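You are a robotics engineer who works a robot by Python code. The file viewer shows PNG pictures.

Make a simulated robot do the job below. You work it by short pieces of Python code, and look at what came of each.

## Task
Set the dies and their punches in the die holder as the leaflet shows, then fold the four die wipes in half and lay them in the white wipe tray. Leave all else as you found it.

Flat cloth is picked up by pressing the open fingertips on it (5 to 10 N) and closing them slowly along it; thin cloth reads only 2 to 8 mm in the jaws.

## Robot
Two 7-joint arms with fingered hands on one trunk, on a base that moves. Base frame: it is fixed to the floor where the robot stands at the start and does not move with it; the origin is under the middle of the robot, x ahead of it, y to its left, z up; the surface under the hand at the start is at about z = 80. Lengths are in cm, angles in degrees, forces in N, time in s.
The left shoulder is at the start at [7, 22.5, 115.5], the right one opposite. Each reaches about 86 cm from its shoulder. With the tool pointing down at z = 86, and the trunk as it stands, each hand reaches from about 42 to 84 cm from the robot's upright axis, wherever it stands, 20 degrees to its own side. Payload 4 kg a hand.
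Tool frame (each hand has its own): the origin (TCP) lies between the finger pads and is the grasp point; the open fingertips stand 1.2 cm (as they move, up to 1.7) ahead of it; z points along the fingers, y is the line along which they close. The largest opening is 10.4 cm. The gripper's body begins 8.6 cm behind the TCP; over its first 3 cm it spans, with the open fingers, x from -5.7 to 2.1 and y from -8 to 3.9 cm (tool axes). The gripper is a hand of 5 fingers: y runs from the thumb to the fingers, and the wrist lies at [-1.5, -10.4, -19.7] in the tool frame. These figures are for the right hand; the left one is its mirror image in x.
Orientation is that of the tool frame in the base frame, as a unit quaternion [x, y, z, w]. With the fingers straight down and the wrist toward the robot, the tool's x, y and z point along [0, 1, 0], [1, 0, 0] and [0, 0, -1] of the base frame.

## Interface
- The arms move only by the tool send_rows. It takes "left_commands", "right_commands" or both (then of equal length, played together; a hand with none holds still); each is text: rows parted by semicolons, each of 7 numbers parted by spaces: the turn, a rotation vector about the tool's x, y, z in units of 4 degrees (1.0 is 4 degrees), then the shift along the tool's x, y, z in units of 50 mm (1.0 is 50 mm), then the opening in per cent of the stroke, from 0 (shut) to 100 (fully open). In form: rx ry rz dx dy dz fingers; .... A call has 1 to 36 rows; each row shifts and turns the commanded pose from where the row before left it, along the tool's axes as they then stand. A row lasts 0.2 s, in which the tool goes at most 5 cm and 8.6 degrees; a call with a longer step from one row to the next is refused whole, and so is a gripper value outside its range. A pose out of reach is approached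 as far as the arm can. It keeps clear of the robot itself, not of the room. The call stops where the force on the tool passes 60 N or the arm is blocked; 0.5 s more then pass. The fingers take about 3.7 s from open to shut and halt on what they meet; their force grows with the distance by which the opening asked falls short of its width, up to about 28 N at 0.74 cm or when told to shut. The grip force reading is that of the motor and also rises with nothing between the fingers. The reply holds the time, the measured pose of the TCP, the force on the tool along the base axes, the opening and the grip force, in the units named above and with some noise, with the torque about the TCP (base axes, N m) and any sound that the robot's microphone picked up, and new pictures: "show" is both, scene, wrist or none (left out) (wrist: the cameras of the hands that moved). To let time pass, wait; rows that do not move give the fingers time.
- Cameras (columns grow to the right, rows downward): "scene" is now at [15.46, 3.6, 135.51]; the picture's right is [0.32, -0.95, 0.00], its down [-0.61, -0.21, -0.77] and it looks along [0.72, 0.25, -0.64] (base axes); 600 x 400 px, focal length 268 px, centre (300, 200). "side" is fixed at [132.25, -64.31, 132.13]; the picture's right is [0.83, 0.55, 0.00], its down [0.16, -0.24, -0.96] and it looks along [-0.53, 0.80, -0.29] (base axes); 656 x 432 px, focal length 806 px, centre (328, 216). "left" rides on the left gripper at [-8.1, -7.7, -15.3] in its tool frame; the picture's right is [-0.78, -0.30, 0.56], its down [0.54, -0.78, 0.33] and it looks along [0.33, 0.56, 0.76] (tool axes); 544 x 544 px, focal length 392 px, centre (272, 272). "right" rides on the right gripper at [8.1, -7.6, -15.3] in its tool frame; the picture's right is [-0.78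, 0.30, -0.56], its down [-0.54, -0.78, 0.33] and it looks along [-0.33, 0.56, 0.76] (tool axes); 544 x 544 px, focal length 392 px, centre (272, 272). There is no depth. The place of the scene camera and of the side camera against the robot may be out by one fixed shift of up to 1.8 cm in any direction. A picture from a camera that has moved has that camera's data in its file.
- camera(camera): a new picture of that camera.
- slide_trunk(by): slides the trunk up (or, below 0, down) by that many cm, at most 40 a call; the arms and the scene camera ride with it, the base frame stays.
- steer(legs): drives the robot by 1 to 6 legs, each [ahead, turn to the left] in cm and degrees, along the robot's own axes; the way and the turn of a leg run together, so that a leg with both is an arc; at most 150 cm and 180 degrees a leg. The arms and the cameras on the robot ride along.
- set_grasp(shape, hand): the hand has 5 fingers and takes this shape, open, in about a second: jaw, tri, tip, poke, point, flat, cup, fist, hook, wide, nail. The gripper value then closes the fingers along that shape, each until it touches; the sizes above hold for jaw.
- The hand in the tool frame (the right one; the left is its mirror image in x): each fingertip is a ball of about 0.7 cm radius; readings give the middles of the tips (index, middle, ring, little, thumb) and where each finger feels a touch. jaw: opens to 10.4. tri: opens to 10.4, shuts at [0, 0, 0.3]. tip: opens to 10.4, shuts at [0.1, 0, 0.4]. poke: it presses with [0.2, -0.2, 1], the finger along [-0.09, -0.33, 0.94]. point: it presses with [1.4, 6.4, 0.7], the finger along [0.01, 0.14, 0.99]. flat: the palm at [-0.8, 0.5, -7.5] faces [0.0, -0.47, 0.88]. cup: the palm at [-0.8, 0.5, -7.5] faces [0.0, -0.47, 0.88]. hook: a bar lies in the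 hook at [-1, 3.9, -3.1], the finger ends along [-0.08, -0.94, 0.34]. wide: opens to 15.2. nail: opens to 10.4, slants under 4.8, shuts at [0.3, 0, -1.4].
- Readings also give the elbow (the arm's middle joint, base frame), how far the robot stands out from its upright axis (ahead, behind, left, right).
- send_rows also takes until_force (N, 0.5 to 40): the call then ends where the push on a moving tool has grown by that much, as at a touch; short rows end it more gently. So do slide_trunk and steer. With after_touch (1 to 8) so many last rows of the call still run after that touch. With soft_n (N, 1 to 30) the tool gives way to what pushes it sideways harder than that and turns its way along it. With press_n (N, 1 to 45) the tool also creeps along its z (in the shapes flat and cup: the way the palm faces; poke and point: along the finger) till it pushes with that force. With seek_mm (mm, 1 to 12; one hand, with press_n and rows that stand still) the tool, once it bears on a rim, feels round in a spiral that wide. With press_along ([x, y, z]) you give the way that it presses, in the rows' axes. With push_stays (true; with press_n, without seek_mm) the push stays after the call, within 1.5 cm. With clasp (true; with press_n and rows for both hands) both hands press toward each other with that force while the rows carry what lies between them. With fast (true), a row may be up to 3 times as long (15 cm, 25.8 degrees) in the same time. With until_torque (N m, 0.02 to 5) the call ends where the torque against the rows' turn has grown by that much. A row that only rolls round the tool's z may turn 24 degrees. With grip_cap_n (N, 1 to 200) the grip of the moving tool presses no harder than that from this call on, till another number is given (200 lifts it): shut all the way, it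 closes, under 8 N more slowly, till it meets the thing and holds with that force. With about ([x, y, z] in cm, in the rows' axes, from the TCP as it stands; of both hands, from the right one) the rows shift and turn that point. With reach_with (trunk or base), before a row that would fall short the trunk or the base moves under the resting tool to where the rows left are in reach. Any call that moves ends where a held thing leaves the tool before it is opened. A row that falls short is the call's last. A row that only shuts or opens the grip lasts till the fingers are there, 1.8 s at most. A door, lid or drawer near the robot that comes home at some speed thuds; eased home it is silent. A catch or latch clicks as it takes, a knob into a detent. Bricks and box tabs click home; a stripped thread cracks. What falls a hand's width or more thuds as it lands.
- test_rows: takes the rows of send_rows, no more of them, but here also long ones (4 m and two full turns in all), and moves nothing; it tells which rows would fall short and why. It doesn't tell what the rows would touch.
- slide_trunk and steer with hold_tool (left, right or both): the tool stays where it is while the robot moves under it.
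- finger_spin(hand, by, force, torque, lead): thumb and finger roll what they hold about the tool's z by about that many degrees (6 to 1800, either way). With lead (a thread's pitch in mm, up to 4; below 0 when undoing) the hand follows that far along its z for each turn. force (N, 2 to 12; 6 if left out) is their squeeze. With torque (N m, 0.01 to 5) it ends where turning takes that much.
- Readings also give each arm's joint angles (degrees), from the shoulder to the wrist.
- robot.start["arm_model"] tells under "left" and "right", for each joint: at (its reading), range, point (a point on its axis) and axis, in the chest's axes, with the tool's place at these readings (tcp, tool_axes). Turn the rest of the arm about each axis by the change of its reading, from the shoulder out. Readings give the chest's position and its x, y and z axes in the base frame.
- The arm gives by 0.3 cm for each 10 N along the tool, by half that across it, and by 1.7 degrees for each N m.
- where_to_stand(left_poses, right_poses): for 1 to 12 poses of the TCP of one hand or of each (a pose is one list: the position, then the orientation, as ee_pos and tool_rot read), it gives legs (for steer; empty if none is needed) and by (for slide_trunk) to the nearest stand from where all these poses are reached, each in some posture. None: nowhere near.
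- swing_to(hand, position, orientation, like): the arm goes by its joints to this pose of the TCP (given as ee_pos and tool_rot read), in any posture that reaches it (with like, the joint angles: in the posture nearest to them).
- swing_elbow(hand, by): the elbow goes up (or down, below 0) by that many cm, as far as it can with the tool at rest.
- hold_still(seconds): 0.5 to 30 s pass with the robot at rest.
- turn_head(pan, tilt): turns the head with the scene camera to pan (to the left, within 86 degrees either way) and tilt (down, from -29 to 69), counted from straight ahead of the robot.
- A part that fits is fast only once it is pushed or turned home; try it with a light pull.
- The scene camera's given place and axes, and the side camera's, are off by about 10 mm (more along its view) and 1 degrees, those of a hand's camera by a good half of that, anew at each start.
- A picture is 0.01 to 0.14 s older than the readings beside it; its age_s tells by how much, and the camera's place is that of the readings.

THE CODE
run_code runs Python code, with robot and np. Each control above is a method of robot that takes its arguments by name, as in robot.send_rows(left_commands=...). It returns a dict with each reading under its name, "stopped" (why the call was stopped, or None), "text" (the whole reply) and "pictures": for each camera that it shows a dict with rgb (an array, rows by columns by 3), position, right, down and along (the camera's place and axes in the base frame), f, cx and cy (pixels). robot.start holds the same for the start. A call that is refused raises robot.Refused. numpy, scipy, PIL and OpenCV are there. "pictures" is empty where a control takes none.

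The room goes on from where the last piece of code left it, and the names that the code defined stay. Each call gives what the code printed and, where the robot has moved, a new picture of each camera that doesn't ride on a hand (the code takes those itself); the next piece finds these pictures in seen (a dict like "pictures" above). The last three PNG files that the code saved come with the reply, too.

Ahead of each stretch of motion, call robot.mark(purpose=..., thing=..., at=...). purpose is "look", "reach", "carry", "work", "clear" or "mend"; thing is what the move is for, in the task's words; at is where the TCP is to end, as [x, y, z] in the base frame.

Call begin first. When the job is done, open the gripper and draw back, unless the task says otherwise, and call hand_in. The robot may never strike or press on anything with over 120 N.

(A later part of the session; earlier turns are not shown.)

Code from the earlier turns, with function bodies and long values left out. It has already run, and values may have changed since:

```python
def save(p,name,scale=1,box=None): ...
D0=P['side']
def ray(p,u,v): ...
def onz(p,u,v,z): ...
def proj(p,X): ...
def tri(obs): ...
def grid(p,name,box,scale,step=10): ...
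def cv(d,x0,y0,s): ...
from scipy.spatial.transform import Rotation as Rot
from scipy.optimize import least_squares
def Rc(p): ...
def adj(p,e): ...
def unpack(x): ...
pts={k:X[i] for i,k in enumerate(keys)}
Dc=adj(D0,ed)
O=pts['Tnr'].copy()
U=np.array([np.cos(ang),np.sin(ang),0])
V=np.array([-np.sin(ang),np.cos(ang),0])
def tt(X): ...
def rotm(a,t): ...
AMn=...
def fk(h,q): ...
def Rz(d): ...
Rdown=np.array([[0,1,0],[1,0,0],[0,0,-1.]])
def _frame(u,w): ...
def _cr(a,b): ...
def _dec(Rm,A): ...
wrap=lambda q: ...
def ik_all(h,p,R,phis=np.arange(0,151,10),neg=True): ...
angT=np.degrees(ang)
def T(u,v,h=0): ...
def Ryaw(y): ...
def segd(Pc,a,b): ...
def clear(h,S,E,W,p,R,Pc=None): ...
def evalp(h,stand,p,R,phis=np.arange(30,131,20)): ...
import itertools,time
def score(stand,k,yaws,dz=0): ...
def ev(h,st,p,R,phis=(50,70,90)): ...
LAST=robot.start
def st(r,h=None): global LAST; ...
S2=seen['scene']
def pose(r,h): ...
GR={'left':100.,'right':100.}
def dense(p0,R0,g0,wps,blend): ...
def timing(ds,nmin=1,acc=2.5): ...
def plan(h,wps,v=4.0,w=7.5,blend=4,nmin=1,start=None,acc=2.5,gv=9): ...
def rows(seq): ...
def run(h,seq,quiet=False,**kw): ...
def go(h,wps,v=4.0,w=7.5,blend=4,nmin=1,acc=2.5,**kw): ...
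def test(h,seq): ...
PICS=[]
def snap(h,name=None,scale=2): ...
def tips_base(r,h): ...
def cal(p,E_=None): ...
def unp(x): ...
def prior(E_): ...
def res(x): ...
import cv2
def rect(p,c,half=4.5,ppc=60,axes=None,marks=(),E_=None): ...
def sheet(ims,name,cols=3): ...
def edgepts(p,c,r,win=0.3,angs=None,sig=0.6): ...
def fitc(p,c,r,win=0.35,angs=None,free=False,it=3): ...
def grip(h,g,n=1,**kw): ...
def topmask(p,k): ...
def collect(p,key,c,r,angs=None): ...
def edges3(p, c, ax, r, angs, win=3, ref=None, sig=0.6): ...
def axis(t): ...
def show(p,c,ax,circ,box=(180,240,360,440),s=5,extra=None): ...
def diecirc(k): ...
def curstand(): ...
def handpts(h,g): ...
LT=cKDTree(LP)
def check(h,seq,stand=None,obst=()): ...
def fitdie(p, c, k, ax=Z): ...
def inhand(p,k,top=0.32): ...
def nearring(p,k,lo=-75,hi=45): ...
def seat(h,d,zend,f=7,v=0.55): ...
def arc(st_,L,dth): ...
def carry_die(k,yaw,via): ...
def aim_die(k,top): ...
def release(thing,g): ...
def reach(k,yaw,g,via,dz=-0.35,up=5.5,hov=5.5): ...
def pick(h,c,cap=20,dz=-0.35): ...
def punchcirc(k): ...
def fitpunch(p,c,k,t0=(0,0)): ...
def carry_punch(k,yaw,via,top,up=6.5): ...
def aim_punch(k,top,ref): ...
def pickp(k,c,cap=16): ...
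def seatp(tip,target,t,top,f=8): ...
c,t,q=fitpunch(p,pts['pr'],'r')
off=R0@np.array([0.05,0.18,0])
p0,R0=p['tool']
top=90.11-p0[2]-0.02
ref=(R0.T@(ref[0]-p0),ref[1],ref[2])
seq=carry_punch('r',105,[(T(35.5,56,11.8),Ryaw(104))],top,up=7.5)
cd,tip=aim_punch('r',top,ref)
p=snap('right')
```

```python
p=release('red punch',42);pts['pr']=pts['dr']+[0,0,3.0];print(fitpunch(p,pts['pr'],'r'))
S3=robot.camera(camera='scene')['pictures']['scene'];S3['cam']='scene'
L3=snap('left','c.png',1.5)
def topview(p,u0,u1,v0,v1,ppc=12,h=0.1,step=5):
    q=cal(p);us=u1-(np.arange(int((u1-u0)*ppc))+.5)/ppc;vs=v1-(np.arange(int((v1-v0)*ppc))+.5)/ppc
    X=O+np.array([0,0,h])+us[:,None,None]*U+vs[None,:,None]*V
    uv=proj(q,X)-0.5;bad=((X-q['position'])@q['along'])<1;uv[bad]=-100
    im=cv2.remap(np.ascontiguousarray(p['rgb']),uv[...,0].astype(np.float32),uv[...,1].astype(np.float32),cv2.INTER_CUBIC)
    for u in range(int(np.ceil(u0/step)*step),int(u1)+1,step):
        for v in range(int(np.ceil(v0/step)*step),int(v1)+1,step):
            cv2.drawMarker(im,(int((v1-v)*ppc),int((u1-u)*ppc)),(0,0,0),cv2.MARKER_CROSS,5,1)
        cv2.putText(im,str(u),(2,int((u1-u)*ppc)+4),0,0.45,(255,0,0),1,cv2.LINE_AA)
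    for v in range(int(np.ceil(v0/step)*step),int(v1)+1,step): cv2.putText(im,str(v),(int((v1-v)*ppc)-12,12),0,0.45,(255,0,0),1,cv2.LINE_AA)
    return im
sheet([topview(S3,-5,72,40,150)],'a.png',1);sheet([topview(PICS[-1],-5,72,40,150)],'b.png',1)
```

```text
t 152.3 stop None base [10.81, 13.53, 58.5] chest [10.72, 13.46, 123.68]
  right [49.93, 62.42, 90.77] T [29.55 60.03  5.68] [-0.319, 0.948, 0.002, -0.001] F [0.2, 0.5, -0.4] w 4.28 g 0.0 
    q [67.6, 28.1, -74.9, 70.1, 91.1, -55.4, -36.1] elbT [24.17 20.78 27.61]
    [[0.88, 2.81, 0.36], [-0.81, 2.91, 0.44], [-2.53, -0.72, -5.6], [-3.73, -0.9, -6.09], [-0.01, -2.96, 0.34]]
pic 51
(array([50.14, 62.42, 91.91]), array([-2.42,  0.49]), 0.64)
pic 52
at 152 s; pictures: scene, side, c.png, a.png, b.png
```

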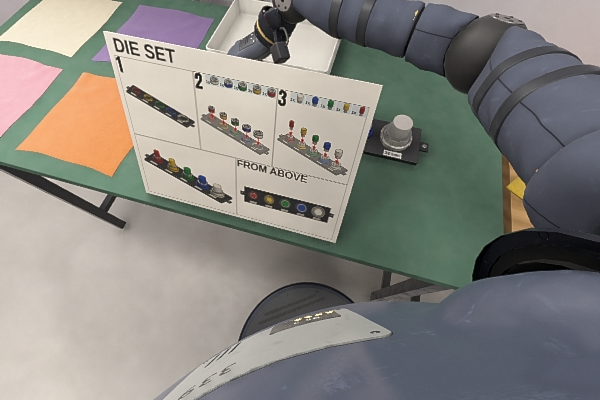

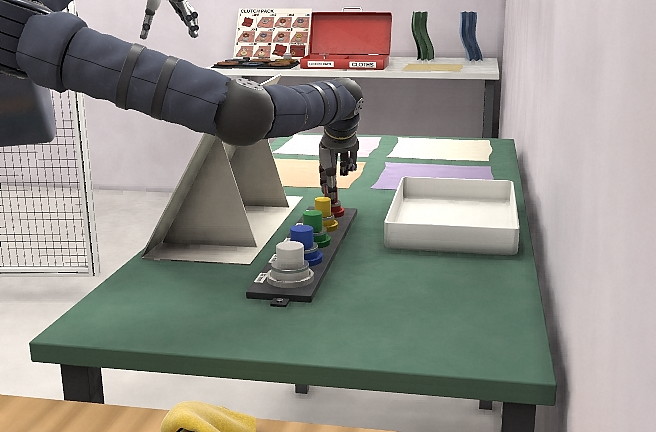

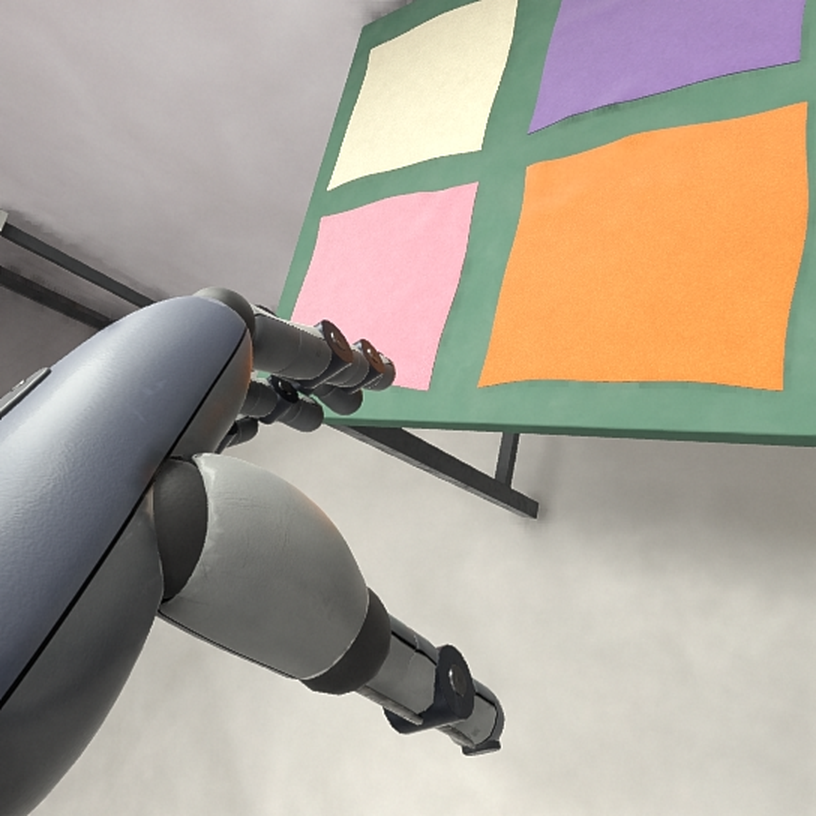

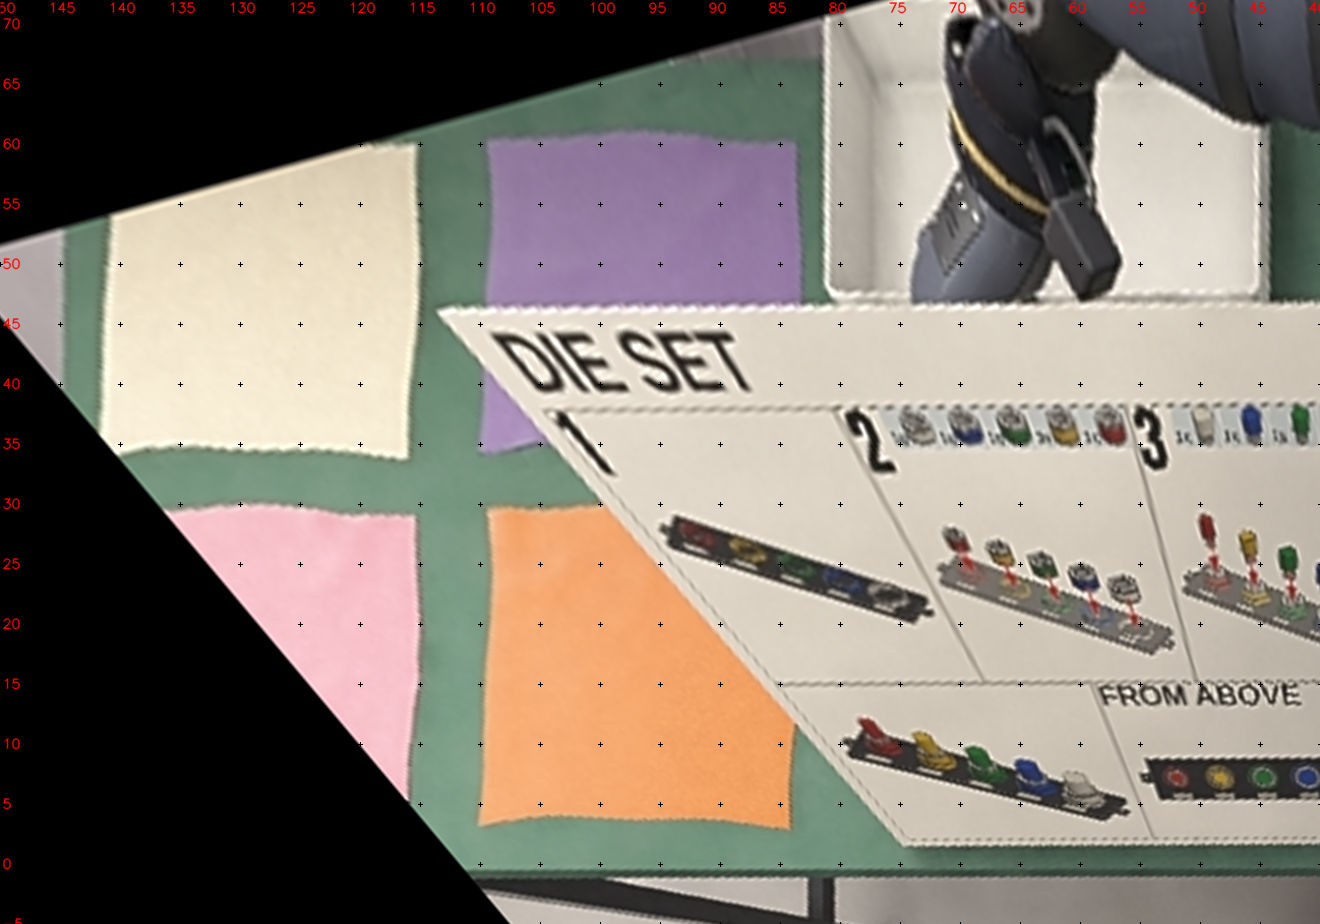

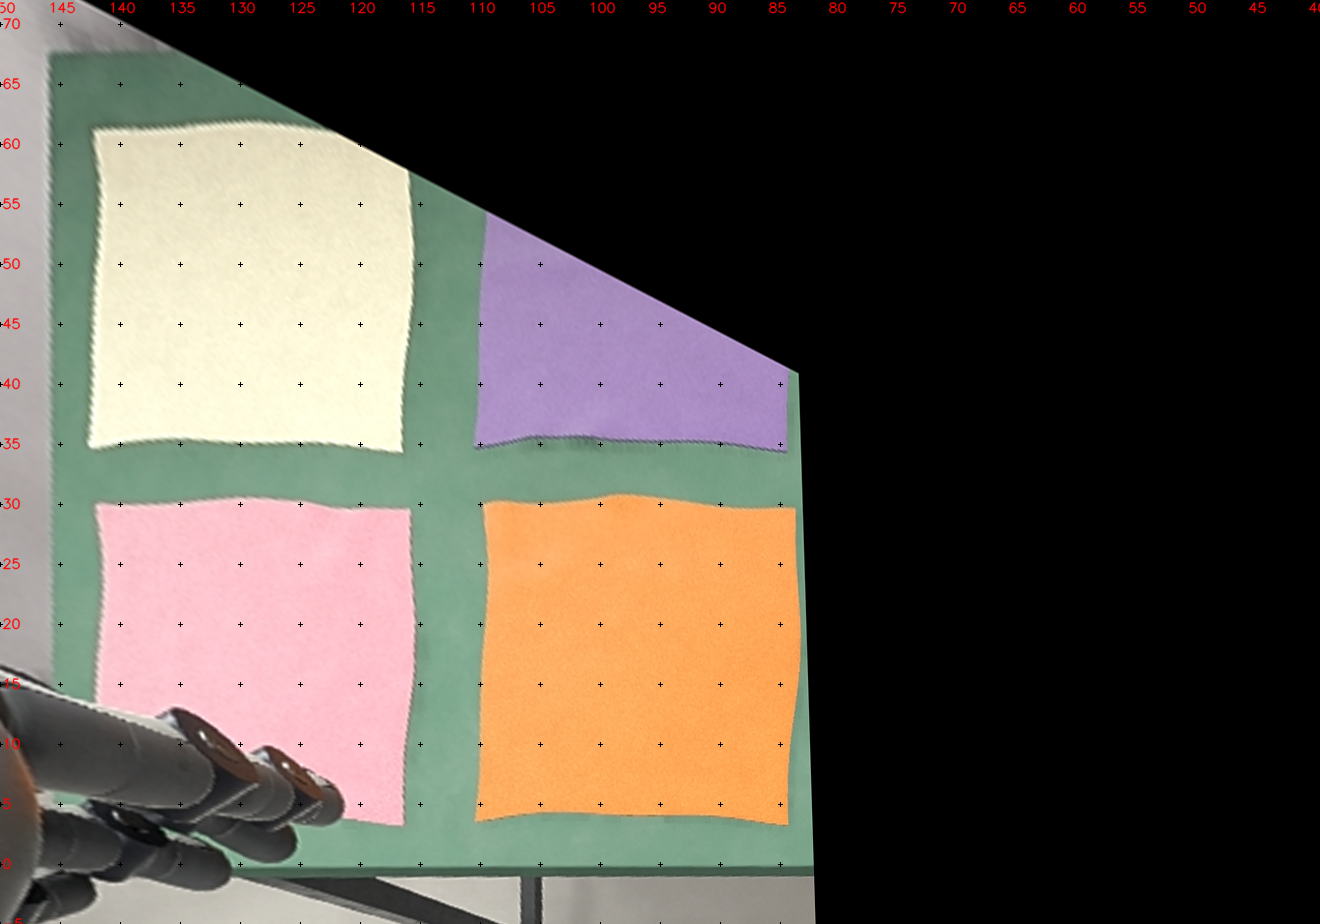

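```python
for nm,obs in dict(nr_top=[(PICS[14],483/2,68/2),(Dc,962/2.5,557/2.5),(PICS[37],300/1.5,140/1.5)],fr_top=[(PICS[14],814/2,230/2),(Dc,1297/2.5,571/2.5),(PICS[42],518/1.5,312/1.5)],nl_top=[(PICS[5],862/2,52/2),(Dc,1008/2.5,442/2.5),(PICS[10],911/2,192/2)]).items():
    X_,e=tri([(cal(p_) if p_ is not Dc else cal(D0),a,b) for p_,a,b in obs]);print(nm,tt(X_),e)
for nm,obs in dict(Ltl=[(S2,190+236/6,140+114/6),(S3,104,31),(D0,278,76)],Lbl=[(D0,756/2.5,491/2.5),(PICS[27],657/1.5,8/1.5)]).items():
    X_,e=tri([(cal(p_),a,b) for p_,a,b in obs]);print(nm,tt(X_),e)
def Rh(yaw,pitch=0,roll=0):
    # pitch>0: fingers point forward (along table depth); roll>0: fingers point left
    return Rz(angT)@Rot.from_euler('x',roll,degrees=True).as_matrix()@Rot.from_euler('y',-pitch,degrees=True).as_matrix()@Rz(yaw)@Rdown
print(Rz(-angT)@Rh(0,20,0)[:,2],Rz(-angT)@Rh(0,0,20)[:,2])
LE=np.array([T(16.7,v,26.6) for v in np.arange(32.7,75.6,1.0)]+[T(1.8+14.9*s_,v,0.3+26.3*s_) for v in np.arange(32.7,75.6,3.05) for s_ in np.linspace(0,0.95,14)])
def arm(h,stand,p,R,ph=78):
    u,v,hd,z=stand;C=T(u,v);C[2]=z;Q=Rz(angT+hd);m=AMn[h];S=C+Q@m['pt'][1]
    W=p+R@(m['R'].T@(m['pt'][5]-m['tcp']));d=np.linalg.norm(W-S)
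    o=ik_all(h,Q.T@(p-C),Q.T@R,[ph])
    if not o: return d,-1,-9
    o=max(o,key=lambda a:a[2]);E_=C+Q@o[3]
    c=min(segd(LE,S,E_)-5.2,segd(LE,E_,(E_+W)/2)-4.8,segd(LE,(E_+W)/2,W)-4.2,segd(LE,W,p+R@np.array([0,-1,-8]))-4.6)
    return d,o[2],c
out=[]
for u,v,hd,z in itertools.product((-20,-16),(54,62,70,78),(-15,-8,0,8),(128,134,140)):
    s_=(u,v,hd,z);rs=[]
    for h,sg in(('right',-1),('left',1)):
        for (pu,ph_),pits in(((60.5,13),(0,12,24)),((46.5,1.8),(0,-10,-20))):
            best=(-99,)
            for pit in pits:
                for y in (15,30):
                    d,mg,c=arm(h,s_,T(pu,61.2+sg*10.5,ph_),Rh(-sg*y,pit))
                    best=max(best,(round(min((63.5-d)*1.5,mg/3,c),1),pit,y,round(d),round(mg),round(c,1)))
            rs.append(best)
    out.append((min(a[0] for a in rs),s_,rs))
out.sort(key=lambda a:-a[0])
fl=lambda x:[fl(a) for a in x] if isinstance(x,(list,tuple)) else float(x)
for o in out[:12]: print(fl(o))
print()
for o in [o for o in out if o[1][0]==-20][:6]: print(fl(o))
print()
for o in [o for o in out if o[1][1]>=70][:6]: print(fl(o))
```

```text
nr_top [42.07 44.12  5.18] [array([-0.3, -0.8]), array([ 1.1, -0.7]), array([-4.5,  1.4])]
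fr_top [64.45 44.99  4.91] [array([-0.3,  0.5]), array([-0.3,  0.2]), array([ 1.4, -1.4])]
nl_top [42.01 76.1   5.2 ] [array([ 0.3, -0.8]), array([-0. ,  0.3]), array([0.1, 0.4])]
Ltl [16.18 74.21 26.48] [array([0. , 0.9]), array([0.7, 1.7]), array([ 1. , -1.9])]
Lbl [20.62 74.57  0.44] [array([0. , 0.1]), array([ 0.1, -0.1])]
[ 0.34  0.   -0.94] [-0.    0.34 -0.94]
[5.9, [-16.0, 54.0, 8.0, 128.0], [[6.0, 12.0, 30.0, 57.0, 49.0, 6.0], [5.9, 0.0, 30.0, 50.0, 57.0, 5.9], [8.2, 24.0, 15.0, 58.0, 41.0, 9.1], [9.2, 0.0, 30.0, 55.0, 50.0, 9.2]]]
[5.3, [-16.0, 54.0, 8.0, 134.0], [[8.0, 12.0, 15.0, 58.0, 45.0, 8.0], [5.9, -10.0, 30.0, 56.0, 50.0, 5.9], [5.3, 24.0, 15.0, 60.0, 38.0, 8.8], [8.3, 0.0, 30.0, 57.0, 46.0, 8.3]]]
[4.5, [-16.0, 54.0, 0.0, 128.0], [[5.0, 24.0, 30.0, 57.0, 39.0, 5.0], [4.5, -10.0, 30.0, 56.0, 41.0, 4.5], [11.2, 24.0, 30.0, 56.0, 55.0, 11.7], [10.9, -10.0, 30.0, 55.0, 58.0, 10.9]]]
[4.0, [-16.0, 54.0, 0.0, 134.0], [[6.2, 24.0, 30.0, 59.0, 35.0, 6.5], [4.0, -10.0, 30.0, 59.0, 37.0, 4.0], [9.8, 24.0, 15.0, 57.0, 52.0, 10.6], [9.5, 0.0, 30.0, 55.0, 58.0, 9.5]]]
[3.9, [-16.0, 62.0, 0.0, 140.0], [[5.3, 24.0, 15.0, 60.0, 40.0, 6.7], [3.9, -10.0, 30.0, 60.0, 41.0, 3.9], [5.0, 24.0, 15.0, 60.0, 38.0, 12.5], [9.2, 0.0, 15.0, 57.0, 43.0, 9.3]]]
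[3.1, [-16.0, 54.0, 0.0, 140.0], [[3.1, 24.0, 15.0, 61.0, 28.0, 7.6], [4.1, -10.0, 15.0, 61.0, 30.0, 4.6], [5.9, 24.0, 15.0, 60.0, 46.0, 10.4], [8.5, 0.0, 30.0, 58.0, 52.0, 8.5]]]
[3.0, [-16.0, 62.0, 8.0, 134.0], [[6.7, 12.0, 30.0, 57.0, 55.0, 6.7], [3.0, -10.0, 30.0, 55.0, 59.0, 3.0], [4.2, 24.0, 15.0, 61.0, 28.0, 10.9], [9.1, 0.0, 15.0, 57.0, 36.0, 9.1]]]
[2.7, [-16.0, 62.0, 8.0, 128.0], [[5.0, 0.0, 30.0, 59.0, 51.0, 5.0], [2.7, 0.0, 30.0, 49.0, 57.0, 2.7], [7.1, 24.0, 15.0, 59.0, 32.0, 11.6], [11.6, 0.0, 30.0, 55.0, 41.0, 11.6]]]
[2.5, [-16.0, 70.0, 0.0, 140.0], [[5.9, 24.0, 15.0, 60.0, 48.0, 6.1], [3.2, -10.0, 30.0, 60.0, 45.0, 3.2], [2.5, 24.0, 15.0, 62.0, 26.0, 13.5], [6.6, 0.0, 15.0, 59.0, 32.0, 10.6]]]
[2.4, [-20.0, 54.0, 8.0, 128.0], [[4.3, 12.0, 30.0, 61.0, 41.0, 4.4], [3.4, -10.0, 30.0, 57.0, 49.0, 3.4], [2.4, 24.0, 15.0, 62.0, 32.0, 5.6], [7.0, 0.0, 30.0, 58.0, 43.0, 7.0]]]
[2.3, [-16.0, 62.0, 0.0, 134.0], [[5.9, 12.0, 15.0, 59.0, 41.0, 5.9], [2.3, -20.0, 30.0, 60.0, 41.0, 2.3], [8.8, 24.0, 15.0, 58.0, 43.0, 13.1], [12.0, 0.0, 30.0, 55.0, 50.0, 12.0]]]
[2.1, [-16.0, 54.0, -8.0, 128.0], [[3.2, 24.0, 30.0, 61.0, 24.0, 3.2], [2.1, 0.0, 30.0, 56.0, 33.0, 2.1], [11.7, 24.0, 30.0, 53.0, 68.0, 11.7], [11.7, -10.0, 30.0, 52.0, 63.0, 11.7]]]

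[2.4, [-20.0, 54.0, 8.0, 128.0], [[4.3, 12.0, 30.0, 61.0, 41.0, 4.4], [3.4, -10.0, 30.0, 57.0, 49.0, 3.4], [2.4, 24.0, 15.0, 62.0, 32.0, 5.6], [7.0, 0.0, 30.0, 58.0, 43.0, 7.0]]]
[1.4, [-20.0, 54.0, 0.0, 134.0], [[1.4, 24.0, 15.0, 63.0, 25.0, 4.5], [1.7, -10.0, 30.0, 62.0, 29.0, 1.7], [4.2, 24.0, 15.0, 61.0, 43.0, 7.9], [7.6, 0.0, 30.0, 58.0, 52.0, 7.6]]]
[1.3, [-20.0, 54.0, 0.0, 128.0], [[2.6, 24.0, 30.0, 61.0, 31.0, 2.6], [1.3, 0.0, 30.0, 57.0, 40.0, 1.3], [7.0, 24.0, 15.0, 59.0, 48.0, 8.2], [8.6, 0.0, 30.0, 56.0, 56.0, 8.6]]]
[1.0, [-20.0, 62.0, 0.0, 134.0], [[3.6, 24.0, 15.0, 61.0, 37.0, 3.9], [1.0, -10.0, 30.0, 61.0, 39.0, 1.0], [3.3, 24.0, 15.0, 61.0, 35.0, 10.1], [8.5, 0.0, 15.0, 58.0, 43.0, 8.5]]]
[0.8, [-20.0, 70.0, 0.0, 134.0], [[3.4, 24.0, 15.0, 61.0, 43.0, 3.4], [1.5, -20.0, 15.0, 62.0, 31.0, 2.3], [0.8, 24.0, 15.0, 63.0, 22.0, 10.8], [6.4, 0.0, 15.0, 59.0, 32.0, 9.7]]]
[0.4, [-20.0, 62.0, 8.0, 128.0], [[3.1, 12.0, 30.0, 60.0, 48.0, 3.1], [0.4, -10.0, 30.0, 56.0, 58.0, 0.4], [1.4, 24.0, 15.0, 63.0, 22.0, 7.5], [8.0, 0.0, 15.0, 58.0, 34.0, 8.0]]]

[2.5, [-16.0, 70.0, 0.0, 140.0], [[5.9, 24.0, 15.0, 60.0, 48.0, 6.1], [3.2, -10.0, 30.0, 60.0, 45.0, 3.2], [2.5, 24.0, 15.0, 62.0, 26.0, 13.5], [6.6, 0.0, 15.0, 59.0, 32.0, 10.6]]]
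[2.1, [-16.0, 70.0, -8.0, 134.0], [[3.7, 24.0, 30.0, 61.0, 38.0, 4.1], [2.1, -20.0, 15.0, 62.0, 34.0, 2.1], [10.8, 24.0, 15.0, 56.0, 45.0, 16.2], [14.8, 0.0, 30.0, 54.0, 51.0, 14.8]]]
[1.9, [-16.0, 78.0, 0.0, 134.0], [[5.2, 12.0, 15.0, 60.0, 48.0, 5.2], [1.9, -20.0, 30.0, 61.0, 39.0, 1.9], [2.1, 24.0, 30.0, 62.0, 19.0, 16.3], [7.1, 0.0, 15.0, 59.0, 24.0, 12.5]]]
[1.8, [-16.0, 70.0, 0.0, 134.0], [[5.2, 12.0, 15.0, 59.0, 49.0, 5.2], [1.8, -20.0, 30.0, 60.0, 45.0, 1.8], [6.2, 24.0, 15.0, 59.0, 32.0, 14.5], [11.4, 0.0, 15.0, 56.0, 37.0, 11.9]]]
[1.8, [-16.0, 78.0, -8.0, 134.0], [[3.2, 24.0, 15.0, 61.0, 44.0, 3.2], [1.8, -20.0, 15.0, 62.0, 33.0, 2.0], [6.7, 24.0, 30.0, 59.0, 35.0, 18.7], [11.4, 0.0, 15.0, 56.0, 37.0, 13.9]]]
[1.7, [-16.0, 70.0, -8.0, 140.0], [[1.7, 24.0, 15.0, 62.0, 32.0, 6.4], [2.9, -10.0, 15.0, 62.0, 35.0, 2.9], [6.9, 24.0, 15.0, 59.0, 41.0, 15.6], [10.6, 0.0, 15.0, 56.0, 44.0, 12.0]]]
at 152 s; pictures: none, as the robot has not moved
```

```python
LE=np.array([T(16.6,v,26.6) for v in np.arange(32.7,74.8,1.0)]+[T(1.8+14.8*s_,v,0.3+26.3*s_) for v in np.linspace(32.7,74.7,15) for s_ in np.linspace(0,0.95,14)])
WC=dict(orange=(16.5,97.0),purple=(47.5,97.0),pink=(16.5,129.0),cream=(47.6,129.2))
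def pair(cu,cv,hh,psi=0,half=10.5,yo=15,pitch=0):
    # psi: turn of the pair about the vertical, from the table's depth axis
    n=np.array([-np.sin(np.radians(psi)),np.cos(np.radians(psi))]);o={}
    for h,sg in(('right',-1),('left',1)):
        c=np.array([cu,cv])+sg*half*n;o[h]=(T(c[0],c[1],hh),Rz(psi)@Rh(-sg*yo,pitch))
    return o
def pev(s_,pr,phr=110,phl=80):
    o=[arm(h,s_,*pr[h],ph) for h,ph in(('right',phr),('left',phl))]
    return min(min((63.5-d)*1.5,mg/3,c) for d,mg,c in o),[(round(d),round(mg),round(float(c),1)) for d,mg,c in o]
def best(u,v,z,f,hds,phr=110):
    b=max([(f((u,v,hd,z),phr),hd) for hd in hds],key=lambda a:a[0][0]);return round(float(b[0][0]),1),b[1],b[0][1]
def ftray(s_,phr):
    a=max([pev(s_,pair(60.5,60.3,13,pitch=p_),phr) for p_ in(10,20)],key=lambda a:a[0]);b=pev(s_,pair(46.5,60.3,2,yo=20),phr)
    return min(a[0],b[0]),(a[1],b[1])
def fw(nm,psi): return lambda s_,phr: pev(s_,pair(*WC[nm],1.3,psi),phr)
for u,v,z in itertools.product((-17,-20),(62,68,74,80),(124,130)):
    print((u,v,z),'tray',best(u,v,z,ftray,range(-16,13,4)))
    print('     or',best(u,v,z,fw('orange',0),range(-10,60,5)),'pu',best(u,v,z,fw('purple',0),range(-10,40,4)),'pk90',best(u,v,z,fw('pink',90),range(50,100,5)),'pk0',best(u,v,z,fw('pink',0),range(10,70,5)))
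```

```text
(-17, 62, 124) tray (5.8, 4, ([(54, 33, 7.5), (58, 37, 12.1)], [(49, 31, 5.8), (53, 46, 11.2)]))
     or (0.2, 55, [(33, 17, 0.2), (52, 45, 29.3)]) pu (2.0, 14, [(61, 12, 2.3), (62, 34, 24.4)]) pk90 (-0.4, 80, [(62, 32, 4.3), (64, 3, 35.3)]) pk0 (-9.0, 35, [(69, -1, -9.0), (69, -1, -9.0)])
(-17, 62, 130) tray (6.0, 4, ([(56, 34, 10.3), (60, 34, 11.8)], [(51, 31, 6.5), (55, 43, 10.3)]))
     or (0.6, 55, [(36, 16, 0.6), (55, 42, 29.3)]) pu (-9.0, -2, [(69, -1, -9.0), (59, 49, 24.4)]) pk90 (-9.0, 70, [(68, -1, -9.0), (62, 22, 38.7)]) pk0 (-11.4, 35, [(71, -1, -9.0), (71, -1, -9.0)])
(-17, 68, 124) tray (4.0, 4, ([(54, 33, 7.3), (59, 28, 13.2)], [(49, 31, 4.0), (54, 38, 12.4)]))
     or (1.8, 55, [(28, 9, 1.8), (49, 45, 29.3)]) pu (3.8, 14, [(58, 25, 3.8), (60, 47, 29.4)]) pk90 (5.5, 75, [(59, 37, 5.5), (58, 23, 41.1)]) pk0 (-9.0, 20, [(68, -1, -9.0), (61, 44, 34.8)])
(-17, 68, 130) tray (4.7, 0, ([(57, 34, 9.5), (59, 33, 14.0)], [(53, 33, 4.7), (55, 41, 12.1)]))
     or (1.9, 55, [(32, 10, 1.9), (52, 42, 29.3)]) pu (3.3, 10, [(61, 14, 5.3), (61, 43, 29.6)]) pk90 (3.8, 75, [(61, 39, 9.7), (60, 20, 41.0)]) pk0 (-9.0, 25, [(69, -1, -9.0), (64, 21, 38.9)])
(-17, 74, 124) tray (2.5, 4, ([(55, 33, 7.2), (61, 18, 13.4)], [(49, 32, 2.5), (56, 29, 13.0)]))
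     or (1.4, 45, [(26, 6, 1.4), (43, 40, 29.3)]) pu (4.9, 18, [(53, 31, 4.9), (60, 44, 33.6)]) pk90 (7.3, 75, [(54, 35, 7.3), (54, 26, 41.1)]) pk0 (2.3, 40, [(56, 7, 5.8), (61, 42, 42.9)])
(-17, 74, 130) tray (3.6, 0, ([(57, 35, 8.8), (61, 23, 14.4)], [(53, 35, 3.6), (57, 32, 12.8)]))
     or (2.2, 50, [(30, 7, 2.4), (47, 47, 29.3)]) pu (6.8, 10, [(58, 26, 6.8), (59, 52, 34.0)]) pk90 (8.7, 70, [(58, 37, 11.1), (54, 30, 41.1)]) pk0 (0.9, 40, [(58, 4, 9.3), (63, 28, 45.2)])
(-17, 80, 124) tray (1.2, 0, ([(57, 34, 6.1), (62, 14, 14.4)], [(52, 34, 1.2), (57, 25, 14.1)]))
     or (0.3, 35, [(25, 3, 0.3), (37, 27, 29.3)]) pu (5.3, 18, [(50, 30, 5.3), (59, 40, 37.1)]) pk90 (8.8, 70, [(51, 33, 8.8), (49, 32, 41.1)]) pk0 (7.0, 45, [(49, 21, 7.5), (58, 56, 46.7)])
(-17, 80, 130) tray (2.3, -4, ([(60, 36, 7.6), (62, 19, 15.3)], [(55, 36, 2.3), (58, 28, 13.8)]))
     or (1.3, 40, [(29, 4, 1.4), (42, 38, 29.3)]) pu (7.5, 10, [(55, 29, 7.5), (58, 50, 37.5)]) pk90 (11.6, 65, [(55, 35, 12.4), (49, 37, 41.1)]) pk0 (5.1, 45, [(51, 19, 11.6), (60, 46, 49.3)])
(-20, 62, 124) tray (3.7, 4, ([(57, 34, 6.6), (61, 30, 9.2)], [(52, 32, 4.0), (55, 42, 9.8)]))
     or (0.0, 5, [(49, 0, 0.1), (39, 31, 29.3)]) pu (-9.0, 2, [(68, -1, -9.0), (61, 42, 24.3)]) pk90 (-9.0, 65, [(69, -1, -9.0), (60, 29, 40.3)]) pk0 (-10.6, 35, [(70, -1, -9.0), (71, -1, -9.0)])
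(-20, 62, 130) tray (4.1, 0, ([(60, 35, 8.2), (61, 35, 10.4)], [(56, 32, 4.2), (56, 46, 9.5)]))
     or (0.5, 10, [(50, 3, 0.5), (43, 40, 29.3)]) pu (-9.0, 6, [(68, -1, -9.0), (64, -1, -9.0)]) pk90 (-9.0, 70, [(69, -1, -9.0), (64, 10, 36.8)]) pk0 (-13.3, 35, [(71, -1, -9.0), (72, -1, -9.0)])
(-20, 68, 124) tray (2.1, 0, ([(59, 35, 6.0), (61, 30, 11.8)], [(53, 33, 2.1), (55, 41, 11.6)]))
     or (0.1, 55, [(28, 9, 0.1), (51, 40, 29.3)]) pu (1.6, 10, [(61, 15, 1.6), (61, 40, 29.0)]) pk90 (5.0, 75, [(60, 38, 5.6), (60, 17, 41.1)]) pk0 (-9.0, 20, [(69, -1, -9.0), (62, 36, 37.2)])
(-20, 68, 130) tray (2.9, -4, ([(62, 35, 7.1), (60, 35, 12.7)], [(57, 33, 2.9), (56, 44, 11.3)]))
     or (0.7, 0, [(48, 2, 1.0), (38, 29, 29.3)]) pu (0.1, 10, [(63, 8, 2.2), (63, 25, 27.4)]) pk90 (1.9, 75, [(62, 33, 9.6), (62, 12, 40.3)]) pk0 (-9.0, 25, [(69, -1, -9.0), (65, -1, -9.0)])
(-20, 74, 124) tray (1.2, 0, ([(59, 35, 5.6), (62, 19, 11.7)], [(53, 34, 1.2), (57, 32, 12.2)]))
     or (1.1, -10, [(44, 5, 1.1), (29, 11, 29.3)]) pu (3.7, 14, [(57, 32, 3.7), (61, 42, 33.2)]) pk90 (6.9, 70, [(57, 36, 6.9), (54, 27, 41.1)]) pk0 (1.5, 40, [(56, 10, 6.4), (63, 31, 45.1)])
(-20, 74, 130) tray (2.0, -4, ([(62, 36, 6.7), (62, 24, 12.8)], [(57, 35, 2.2), (58, 35, 12.0)]))
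     or (1.2, -5, [(45, 7, 1.2), (34, 20, 29.3)]) pu (3.0, 10, [(60, 23, 5.2), (61, 38, 33.1)]) pk90 (6.6, 70, [(59, 38, 10.9), (56, 25, 41.1)]) pk0 (-9.0, 10, [(68, -1, -9.0), (57, 59, 39.3)])
(-20, 80, 124) tray (0.1, -4, ([(61, 36, 4.3), (63, 15, 12.5)], [(56, 35, 0.1), (58, 28, 13.3)]))
     or (0.9, -10, [(39, 15, 0.9), (26, 5, 29.3)]) pu (4.3, 14, [(54, 32, 4.3), (60, 41, 36.4)]) pk90 (9.0, 70, [(52, 34, 9.2), (51, 27, 41.1)]) pk0 (6.1, 40, [(51, 18, 7.8), (58, 56, 48.0)])
(-20, 80, 130) tray (-9.0, -16, ([(69, -1, -9.0), (62, 34, 17.2)], [(62, 32, -0.2), (55, 44, 14.4)]))
     or (1.6, -10, [(42, 13, 1.6), (31, 14, 29.3)]) pu (5.4, 6, [(59, 27, 5.4), (59, 51, 36.7)]) pk90 (10.5, 65, [(56, 36, 12.4), (52, 31, 41.1)]) pk0 (5.0, 40, [(53, 16, 11.3), (60, 46, 50.6)])
at 152 s; pictures: none, as the robot has not moved
```

```python
Qs=(-17,73,0,130)
for L_,dth in ((20,0),(25,0),(20,-15),(25,-15),(20,-25),(25,-25),(16,-20)):
    P1=arc(Qs,-L_,-dth)
    print(L_,dth,np.round(P1,1),[pev(P1,pair(16.5,97,hh),phr)[1] for hh,phr in((1.3,80),(1.3,110),(20,110),(20,80))])
for phr in (80,100,120,140):
    print(phr,pev(Qs,pair(60.5,60.3,13,pitch=15),phr)[1],pev(Qs,pair(46.5,60.3,2,yo=20),phr)[1],pev(Qs,pair(56,60.3,22,pitch=10),phr)[1])
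print(curstand())
```

```text
20 0 [-37.  73.   0. 130.] [[(54, 21, 4.0), (47, 50, 29.3)], [(54, 15, 4.4), (47, 50, 29.3)], [(49, 22, 7.0), (41, 35, 28.5)], [(49, 25, 7.0), (41, 35, 28.5)]]
25 0 [-42.  73.   0. 130.] [[(58, 18, 4.4), (51, 62, 29.3)], [(58, 13, 4.4), (51, 62, 29.3)], [(53, 20, 7.0), (45, 46, 28.5)], [(53, 23, 7.0), (45, 46, 28.5)]]
20 -15 [-36.8  70.4  15.  130. ] [[(50, 36, 2.9), (52, 65, 29.3)], [(50, 25, 3.6), (52, 65, 29.3)], [(45, 36, 7.0), (46, 50, 28.5)], [(45, 27, 7.0), (46, 50, 28.5)]]
25 -15 [-41.7  69.7  15.  130. ] [[(54, 34, 3.8), (56, 59, 29.3)], [(54, 27, 4.3), (56, 59, 29.3)], [(49, 36, 7.0), (51, 60, 28.5)], [(49, 33, 7.0), (51, 60, 28.5)]]
20 -25 [-36.4  68.7  25.  130. ] [[(48, 41, 2.2), (56, 53, 29.3)], [(48, 25, 2.9), (56, 53, 29.3)], [(42, 34, 7.0), (51, 59, 28.5)], [(42, 23, 7.0), (51, 59, 28.5)]]
25 -25 [-41.2  67.6  25.  130. ] [[(51, 44, 3.2), (60, 43, 29.3)], [(51, 28, 3.8), (60, 43, 29.3)], [(46, 34, 7.0), (55, 52, 28.5)], [(46, 29, 7.0), (55, 52, 28.5)]]
16 -20 [-32.7  70.2  20.  130. ] [[(46, 38, 1.3), (50, 60, 29.3)], [(46, 23, 2.5), (50, 60, 29.3)], [(40, 34, 7.0), (45, 45, 28.5)], [(40, 21, 6.4), (45, 45, 28.5)]]
80 [(58, 54, 2.9), (62, 22, 14.5)] [(53, 65, -3.2), (56, 34, 12.7)] [(54, 63, 7.5), (57, 31, 19.1)]
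100 [(58, 47, 7.5), (62, 22, 14.5)] [(53, 48, 1.6), (56, 34, 12.7)] [(54, 45, 13.4), (57, 31, 19.1)]
120 [(58, 24, 11.5), (62, 22, 14.5)] [(53, 22, 5.7), (56, 34, 12.7)] [(54, 20, 17.8), (57, 31, 19.1)]
140 [(58, 3, 14.3), (62, 22, 14.5)] [(53, 0, 8.7), (56, 34, 12.7)] [(54, -1, -9.0), (57, 31, 19.1)]
(np.float64(-25.42921458364952), np.float64(29.838401681171046), np.float64(35.750729347858965), 123.68)
at 152 s; pictures: none, as the robot has not moved
```

```python
def plan2(W,v=4.0,w=7.5,blend=4,nmin=1,acc=2.5,gv=9,start=None):
    D={};ds=0
    for h,wps in W.items():
        p0,R0=start[h] if start else pose(LAST,h);ts,Pd,sl,Gd=dense(p0,R0,GR[h],wps,blend);Rd=sl(ts);D[h]=(p0,R0,Pd,sl,Gd)
        ds=np.maximum(ds,np.maximum.reduce([np.linalg.norm(np.diff(Pd,axis=0),axis=1)/v,np.degrees((Rd[:-1].inv()*Rd[1:]).magnitude())/w,np.abs(np.diff(Gd))/gv]))
    s,c=timing(ds,nmin,acc);tq=np.clip(np.interp(c,s,ts),0,ts[-1])
    return {h:[(p0,R0,GR[h])]+[(np.array([np.interp(t,ts,Pd[:,i]) for i in range(3)]),sl(t).as_matrix(),float(np.interp(t,ts,Gd))) for t in tq] for h,(p0,R0,Pd,sl,Gd) in D.items()}
def swivel(r,h):
    C=np.array(r['chest position']);Q=np.array(r['chest axes']).T;S=C+Q@AMn[h]['pt'][1];p,R=pose(r,h);m=AMn[h]
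    W=p+R@(m['R'].T@(m['pt'][5]-m['tcp']));E_=np.array(r[h+'_elbow']);n=(W-S)/np.linalg.norm(W-S)
    e1=np.array([0,0,-1.]);e1-=n*(e1@n);e1/=np.linalg.norm(e1);e2=_cr(n,e1)*(-1 if h=='right' else 1)
    c=min(segd(LE,S,E_)-5.2,segd(LE,E_,(E_+W)/2)-4.8,segd(LE,(E_+W)/2,W)-4.2)
    return round(float(np.degrees(np.arctan2((E_-S)@e2,(E_-S)@e1)))),round(float(c),1)
def run2(Sq,**kw):
    r=robot.send_rows(**{h+'_commands':rows(s_) for h,s_ in Sq.items()},**kw);st(r)
    for h,s_ in Sq.items():
        GR[h]=s_[-1][2];p,R=pose(r,h);print('   ',h,'rows',len(s_)-1,'err',p-s_[-1][0],np.degrees(Rot.from_matrix(R@s_[-1][1].T).as_rotvec()),'swivel,clear',swivel(r,h))
    tx=r['text'].split('time_s')[0].strip()
    if tx: print('    ',tx)
    for ln in r['text'].split('\n'):
        if 'sound' in ln or 'touch' in ln or 'heard' in ln: print('    ',ln)
    return r
def test2(Sq): print(robot.test_rows(**{h+'_commands':rows(s_) for h,s_ in Sq.items()})['text'].split('\nright fingertips')[0].split('\nleft fingertips')[0])
def check2(Sq,stand=None,phr=None):
    stand=stand or curstand()
    for h,seq in Sq.items():
        ph=swivel(LAST,h)[0] if (phr is None or h=='left') else phr
        a=[arm(h,stand,p,R,ph) for p,R,g in seq]
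        hl=min((round(float((LT.query(handpts(h,max(g,10))[:,:3]@R.T+p)[0]-handpts(h,max(g,10))[:,3]).min()),1),i) for i,(p,R,g) in enumerate(seq))
        print(h,'phi',ph,'reach max',round(max(x[0] for x in a),1),'margin',round(min(x[1] for x in a)),'arm clear',round(float(min(x[2] for x in a)),1),'hand clear',hl)
    if len(Sq)==2:
        m=99
        for (p,R,g),(p2,R2,g2) in zip(Sq['right'],Sq['left']):
            A_=handpts('right',max(g,10));B_=handpts('left',max(g2,10))
            m=min(m,(np.linalg.norm((A_[:,:3]@R.T+p)[:,None]-(B_[:,:3]@R2.T+p2)[None],axis=2)-A_[:,3][:,None]-B_[:,3][None]).min())
        print('hand-hand',round(float(m),1),'rows',len(Sq['right'])-1)
def RB(a,l,hh,yaw,stand=None):
    u,v,hd,z=stand or curstand();c,s_=np.cos(np.radians(hd)),np.sin(np.radians(hd))
    return T(u+a*c-l*s_,v+a*s_+l*c,hh),Ryaw(hd+yaw)
p0,R0=pose(LAST,'right')
robot.mark(purpose="clear",thing="red punch",at=list(p0+[0,0,6.3]))
r=robot.slide_trunk(by=6.3);st(r)
r=robot.set_grasp(shape='tri',hand='left');LAST=r
pl,Rl=pose(LAST,'left');pr_=RB(57,-3,33,5);plf=RB(58,24,34,-25)
Sq=plan2({'right':[(T(32,59,30),Ryaw(85),42),(*pr_,42)],'left':[((pl+plf[0])/2,Ryaw(curstand()[2]-12),70),(*plf,42)]},v=4,blend=5,acc=3)
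check2(Sq);test2(Sq)
```

```text
t 153.7 stop None base [10.81, 13.53, 58.5] chest [10.72, 13.49, 129.99]
  left [-2.32, 75.01, 124.22] T [-13.88  91.69  39.13] [0.274, 0.962, 0.0, -0.001] F [1.5, -2.2, 0.0] w 10.35 g 0.2 
    q [31.9, 78.4, 3.0, 113.4, 78.5, -92.5, 22.1] elbT [-47.67  81.44  40.41]
  right [49.96, 62.44, 96.99] T [29.59 60.04 11.9 ] [-0.319, 0.948, 0.002, -0.001] F [0.9, -0.4, -1.8] w 4.3 g 0.0 
    q [68.1, 28.2, -75.9, 69.9, 91.9, -54.8, -36.3] elbT [24.26 20.74 34.21]
right phi 76 reach max 54.8 margin 22 arm clear 8.0 hand clear (4.0, 0)
left phi 60 reach max 43.7 margin 23 arm clear 15.5 hand clear (11.0, 14)
hand-hand 9.5 rows 14
every row is in reach
at 155 s; pictures: scene, side
```

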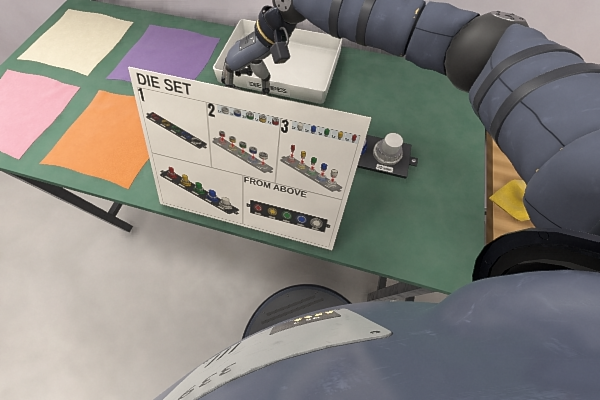

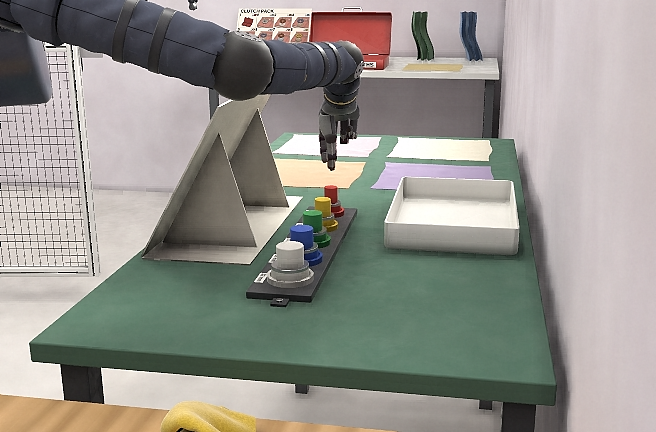

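```python
robot.mark(purpose="reach",thing="orange die wipe",at=list(T(16.5,86.5,1.3)))
r=run2(Sq)
def legs_to(goal,l1=8,l2=8,rev=False,guess=80):
    s0=curstand();sg=-1 if rev else 1
    def f(x):
        s_=arc(arc(arc(s0,sg*l1,x[0]),x[1],0),sg*l2,goal[2]-s0[2]-x[0]);return [s_[0]-goal[0],s_[1]-goal[1]]
    x=least_squares(f,[guess,sg*30]).x
    L=[[sg*l1,round(x[0],1)],[round(x[1],1),0],[sg*l2,round(goal[2]-s0[2]-x[0],1)]]
    s_=s0;us=[]
    for a,b in L:
        us+=[arc(s_,a*t,b*t)[0] for t in np.linspace(0.01,1,10)];s_=arc(s_,a,b)
    print('legs',fl(L),'end',np.round(s_,1),'max u',round(max(us),1));return fl(L)
L=legs_to((-39.5,70,15),6,8)
```

```text
t 157.8 stop None base [10.81, 13.53, 58.5] chest [10.72, 13.48, 129.97]
  left [20.77, 75.46, 119.09] T [ 7.61 83.25 34.  ] [0.475, 0.88, 0.002, 0.001] F [1.5, -0.7, 0.8] w 4.33 g 0.2 
    q [61.1, 43.1, -31.1, 101.5, 63.0, -93.4, 12.3] elbT [-27.39  83.1   34.41]
  right [43.14, 60.41, 118.07] T [22.51 60.78 32.98] [0.229, 0.973, -0.002, 0.003] F [1.0, 1.3, -2.4] w 4.3 g 0.1 
    q [93.7, 24.6, -80.8, 100.5, 60.5, -87.5, 69.0] elbT [25.28 24.   47.21]
    right rows 14 err [-0.09  0.05 -0.02] [-0.3  -0.28  0.23] swivel,clear (85, 17.6)
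    left rows 14 err [-0.01  0.05  0.  ] [ 0.15 -0.21 -0.  ] swivel,clear (49, 30.2)
legs [[6.0, 86.1], [33.4, 0.0], [8.0, -106.9]] end [-39.5  70.   15.  130. ] max u -23.8
at 158 s; pictures: scene, side
```

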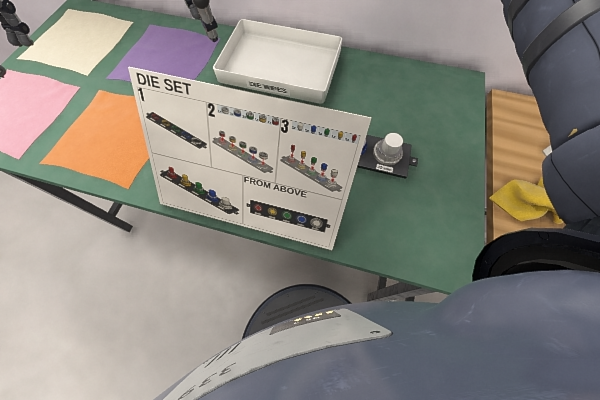

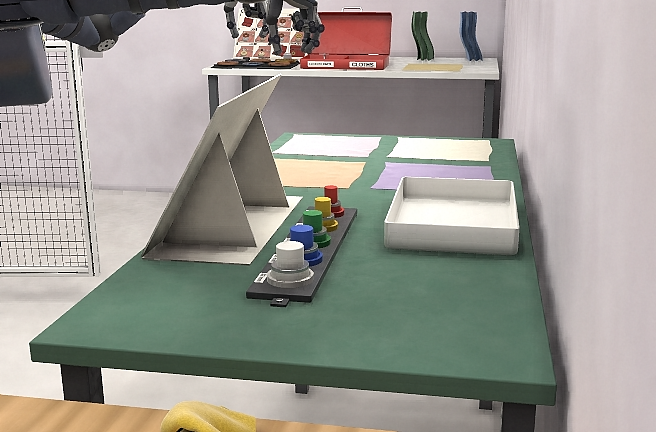

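```python
robot.mark(purpose="look",thing="floor on the way to the die wipes",at=list(pose(LAST,'right')[0]))
r=robot.turn_head(pan=70,tilt=30);LAST=r
print(tt(onz(cal(D0),92,275,0)))
```

```text
[-112.2   228.98  -85.09]
at 160 s; pictures: scene, side
```

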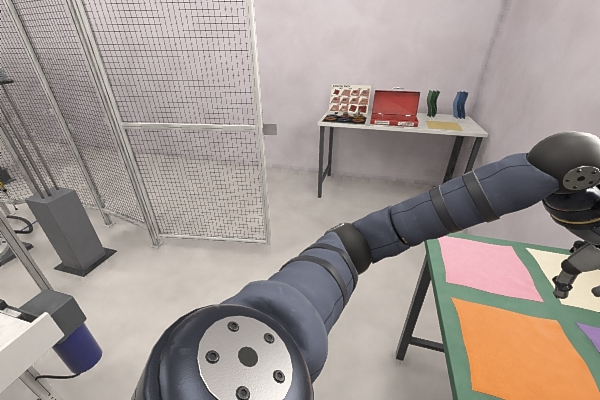

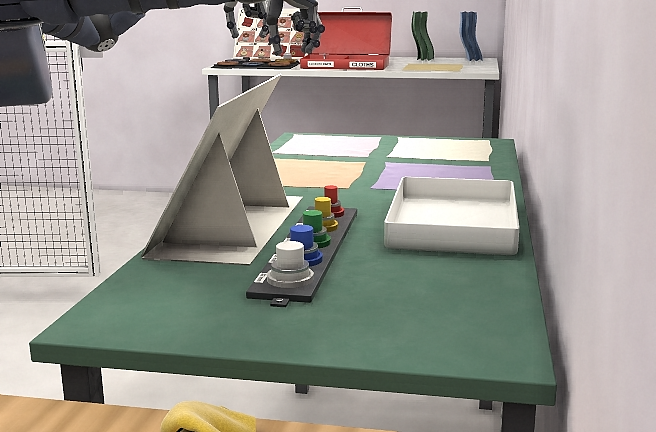

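```python
S4=seen['scene'];S4['cam']='scene';save(S4,'a.png',4,(0,170,200,400))
for nm,(u,v,z) in dict(foot=(50,398,0),post=(85,272,0),end85=(62,338,85),end70=(62,338,70),end100=(62,338,100),motor=(100,355,55),motor70=(100,355,70),box=(84,300,75)).items(): print(nm,tt(onz(cal(S4),u,v,z)))
s_=curstand()
for a,b in L:
    for t in (0.5,1):
        q=arc(s_,a*t,b*t);print(np.round(q,0),tt(RB(62,24,0,0,q)[0])[:2],tt(RB(28,45,0,0,q)[0])[:2])
    s_=arc(s_,a,b)
```

```text
foot [-162.36   73.62  -85.09]
post [-225.    143.76  -85.09]
end85 [-96.72  68.8   -0.09]
end70 [-112.86   74.1   -15.09]
end100 [-80.58  63.51  14.91]
motor [-109.37   78.25  -30.09]
motor70 [-96.28  73.13 -15.09]
box [-114.09   84.79  -10.09]
[-24.  32.  79. 130.] [-35.35  97.78] [-62.55  68.51]
[-24.  35. 122. 130.] [-77.47  75.19] [-77.37  35.22]
[-33.  49. 122. 130.] [-86.29  89.37] [-86.18  49.41]
[-42.  64. 122. 130.] [-95.1  103.56] [-95.    63.59]
[-42.  67.  68. 130.] [-41.83 133.88] [-73.87 110.  ]
[-39.  70.  15. 130.] [ 14.25 109.14] [-24.02 120.66]
at 160 s; pictures: a.png
```

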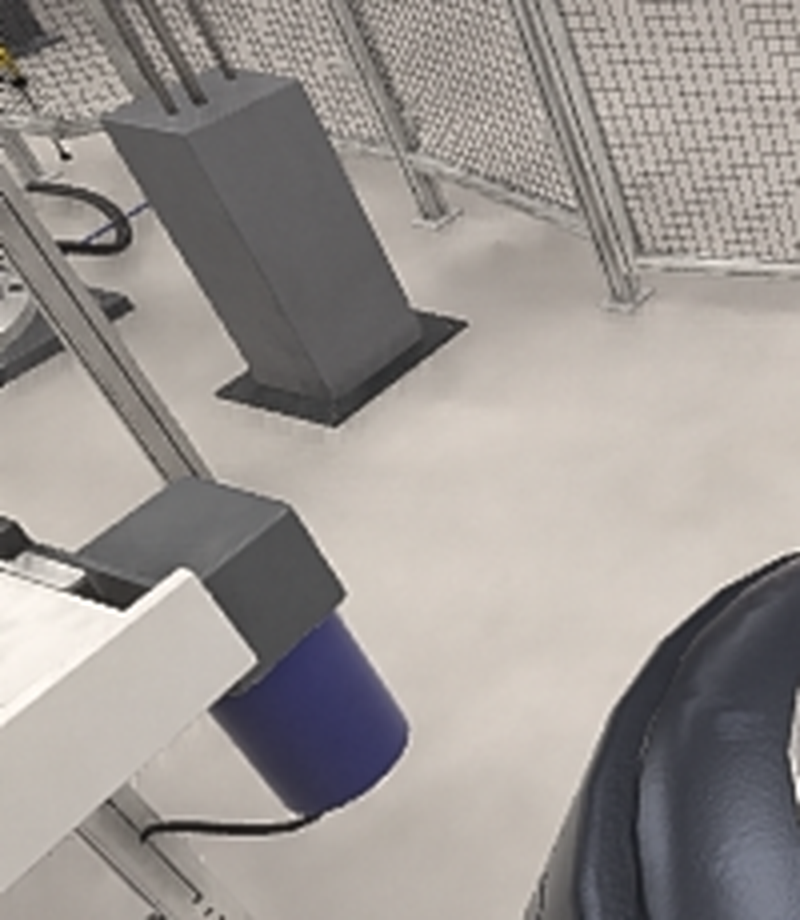

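```python
robot.mark(purpose="reach",thing="orange die wipe",at=list(T(16.5,86.5,1.3)))
r=robot.steer(legs=L);st(r);print(r['text'].split('time_s')[0],curstand())
r=robot.turn_head(pan=0,tilt=48);LAST=r;S5=r['pictures']['scene'];S5['cam']='scene'
pl=snap('left');pr=snap('right')
sheet([pl['rgb'],pr['rgb']],'a.png',2)
sheet([topview(p_,-5,68,70,120,ppc=10) for p_ in (S5,pl,pr)],'b.png',3)
```

```text
t 170.5 stop None base [-16.86, 45.7, 35.2] chest [-17.24, 45.86, 129.97]
  left [16.08, 99.08, 119.14] T [ 12.33 106.87  34.05] [0.64, 0.768, 0.0, 0.001] F [2.0, -0.8, 0.6] w 4.33 g 0.0 
    q [61.2, 43.1, -31.1, 101.4, 63.1, -93.6, 12.3] elbT [-19.91 120.16  34.41]
  right [30.93, 76.49, 118.05] T [17.39 80.31 32.96] [0.418, 0.908, -0.003, 0.003] F [1.9, 0.3, -2.9] w 4.3 g 0.1 
    q [93.6, 24.5, -80.6, 100.4, 60.5, -87.5, 68.8] elbT [ 5.63 45.25 47.11]
 (np.float64(-38.83726490907565), np.float64(70.48007716915801), np.float64(12.871677617142904), 129.97)
pic 53
pic 54
at 172 s; pictures: scene, side, a.png, b.png
```

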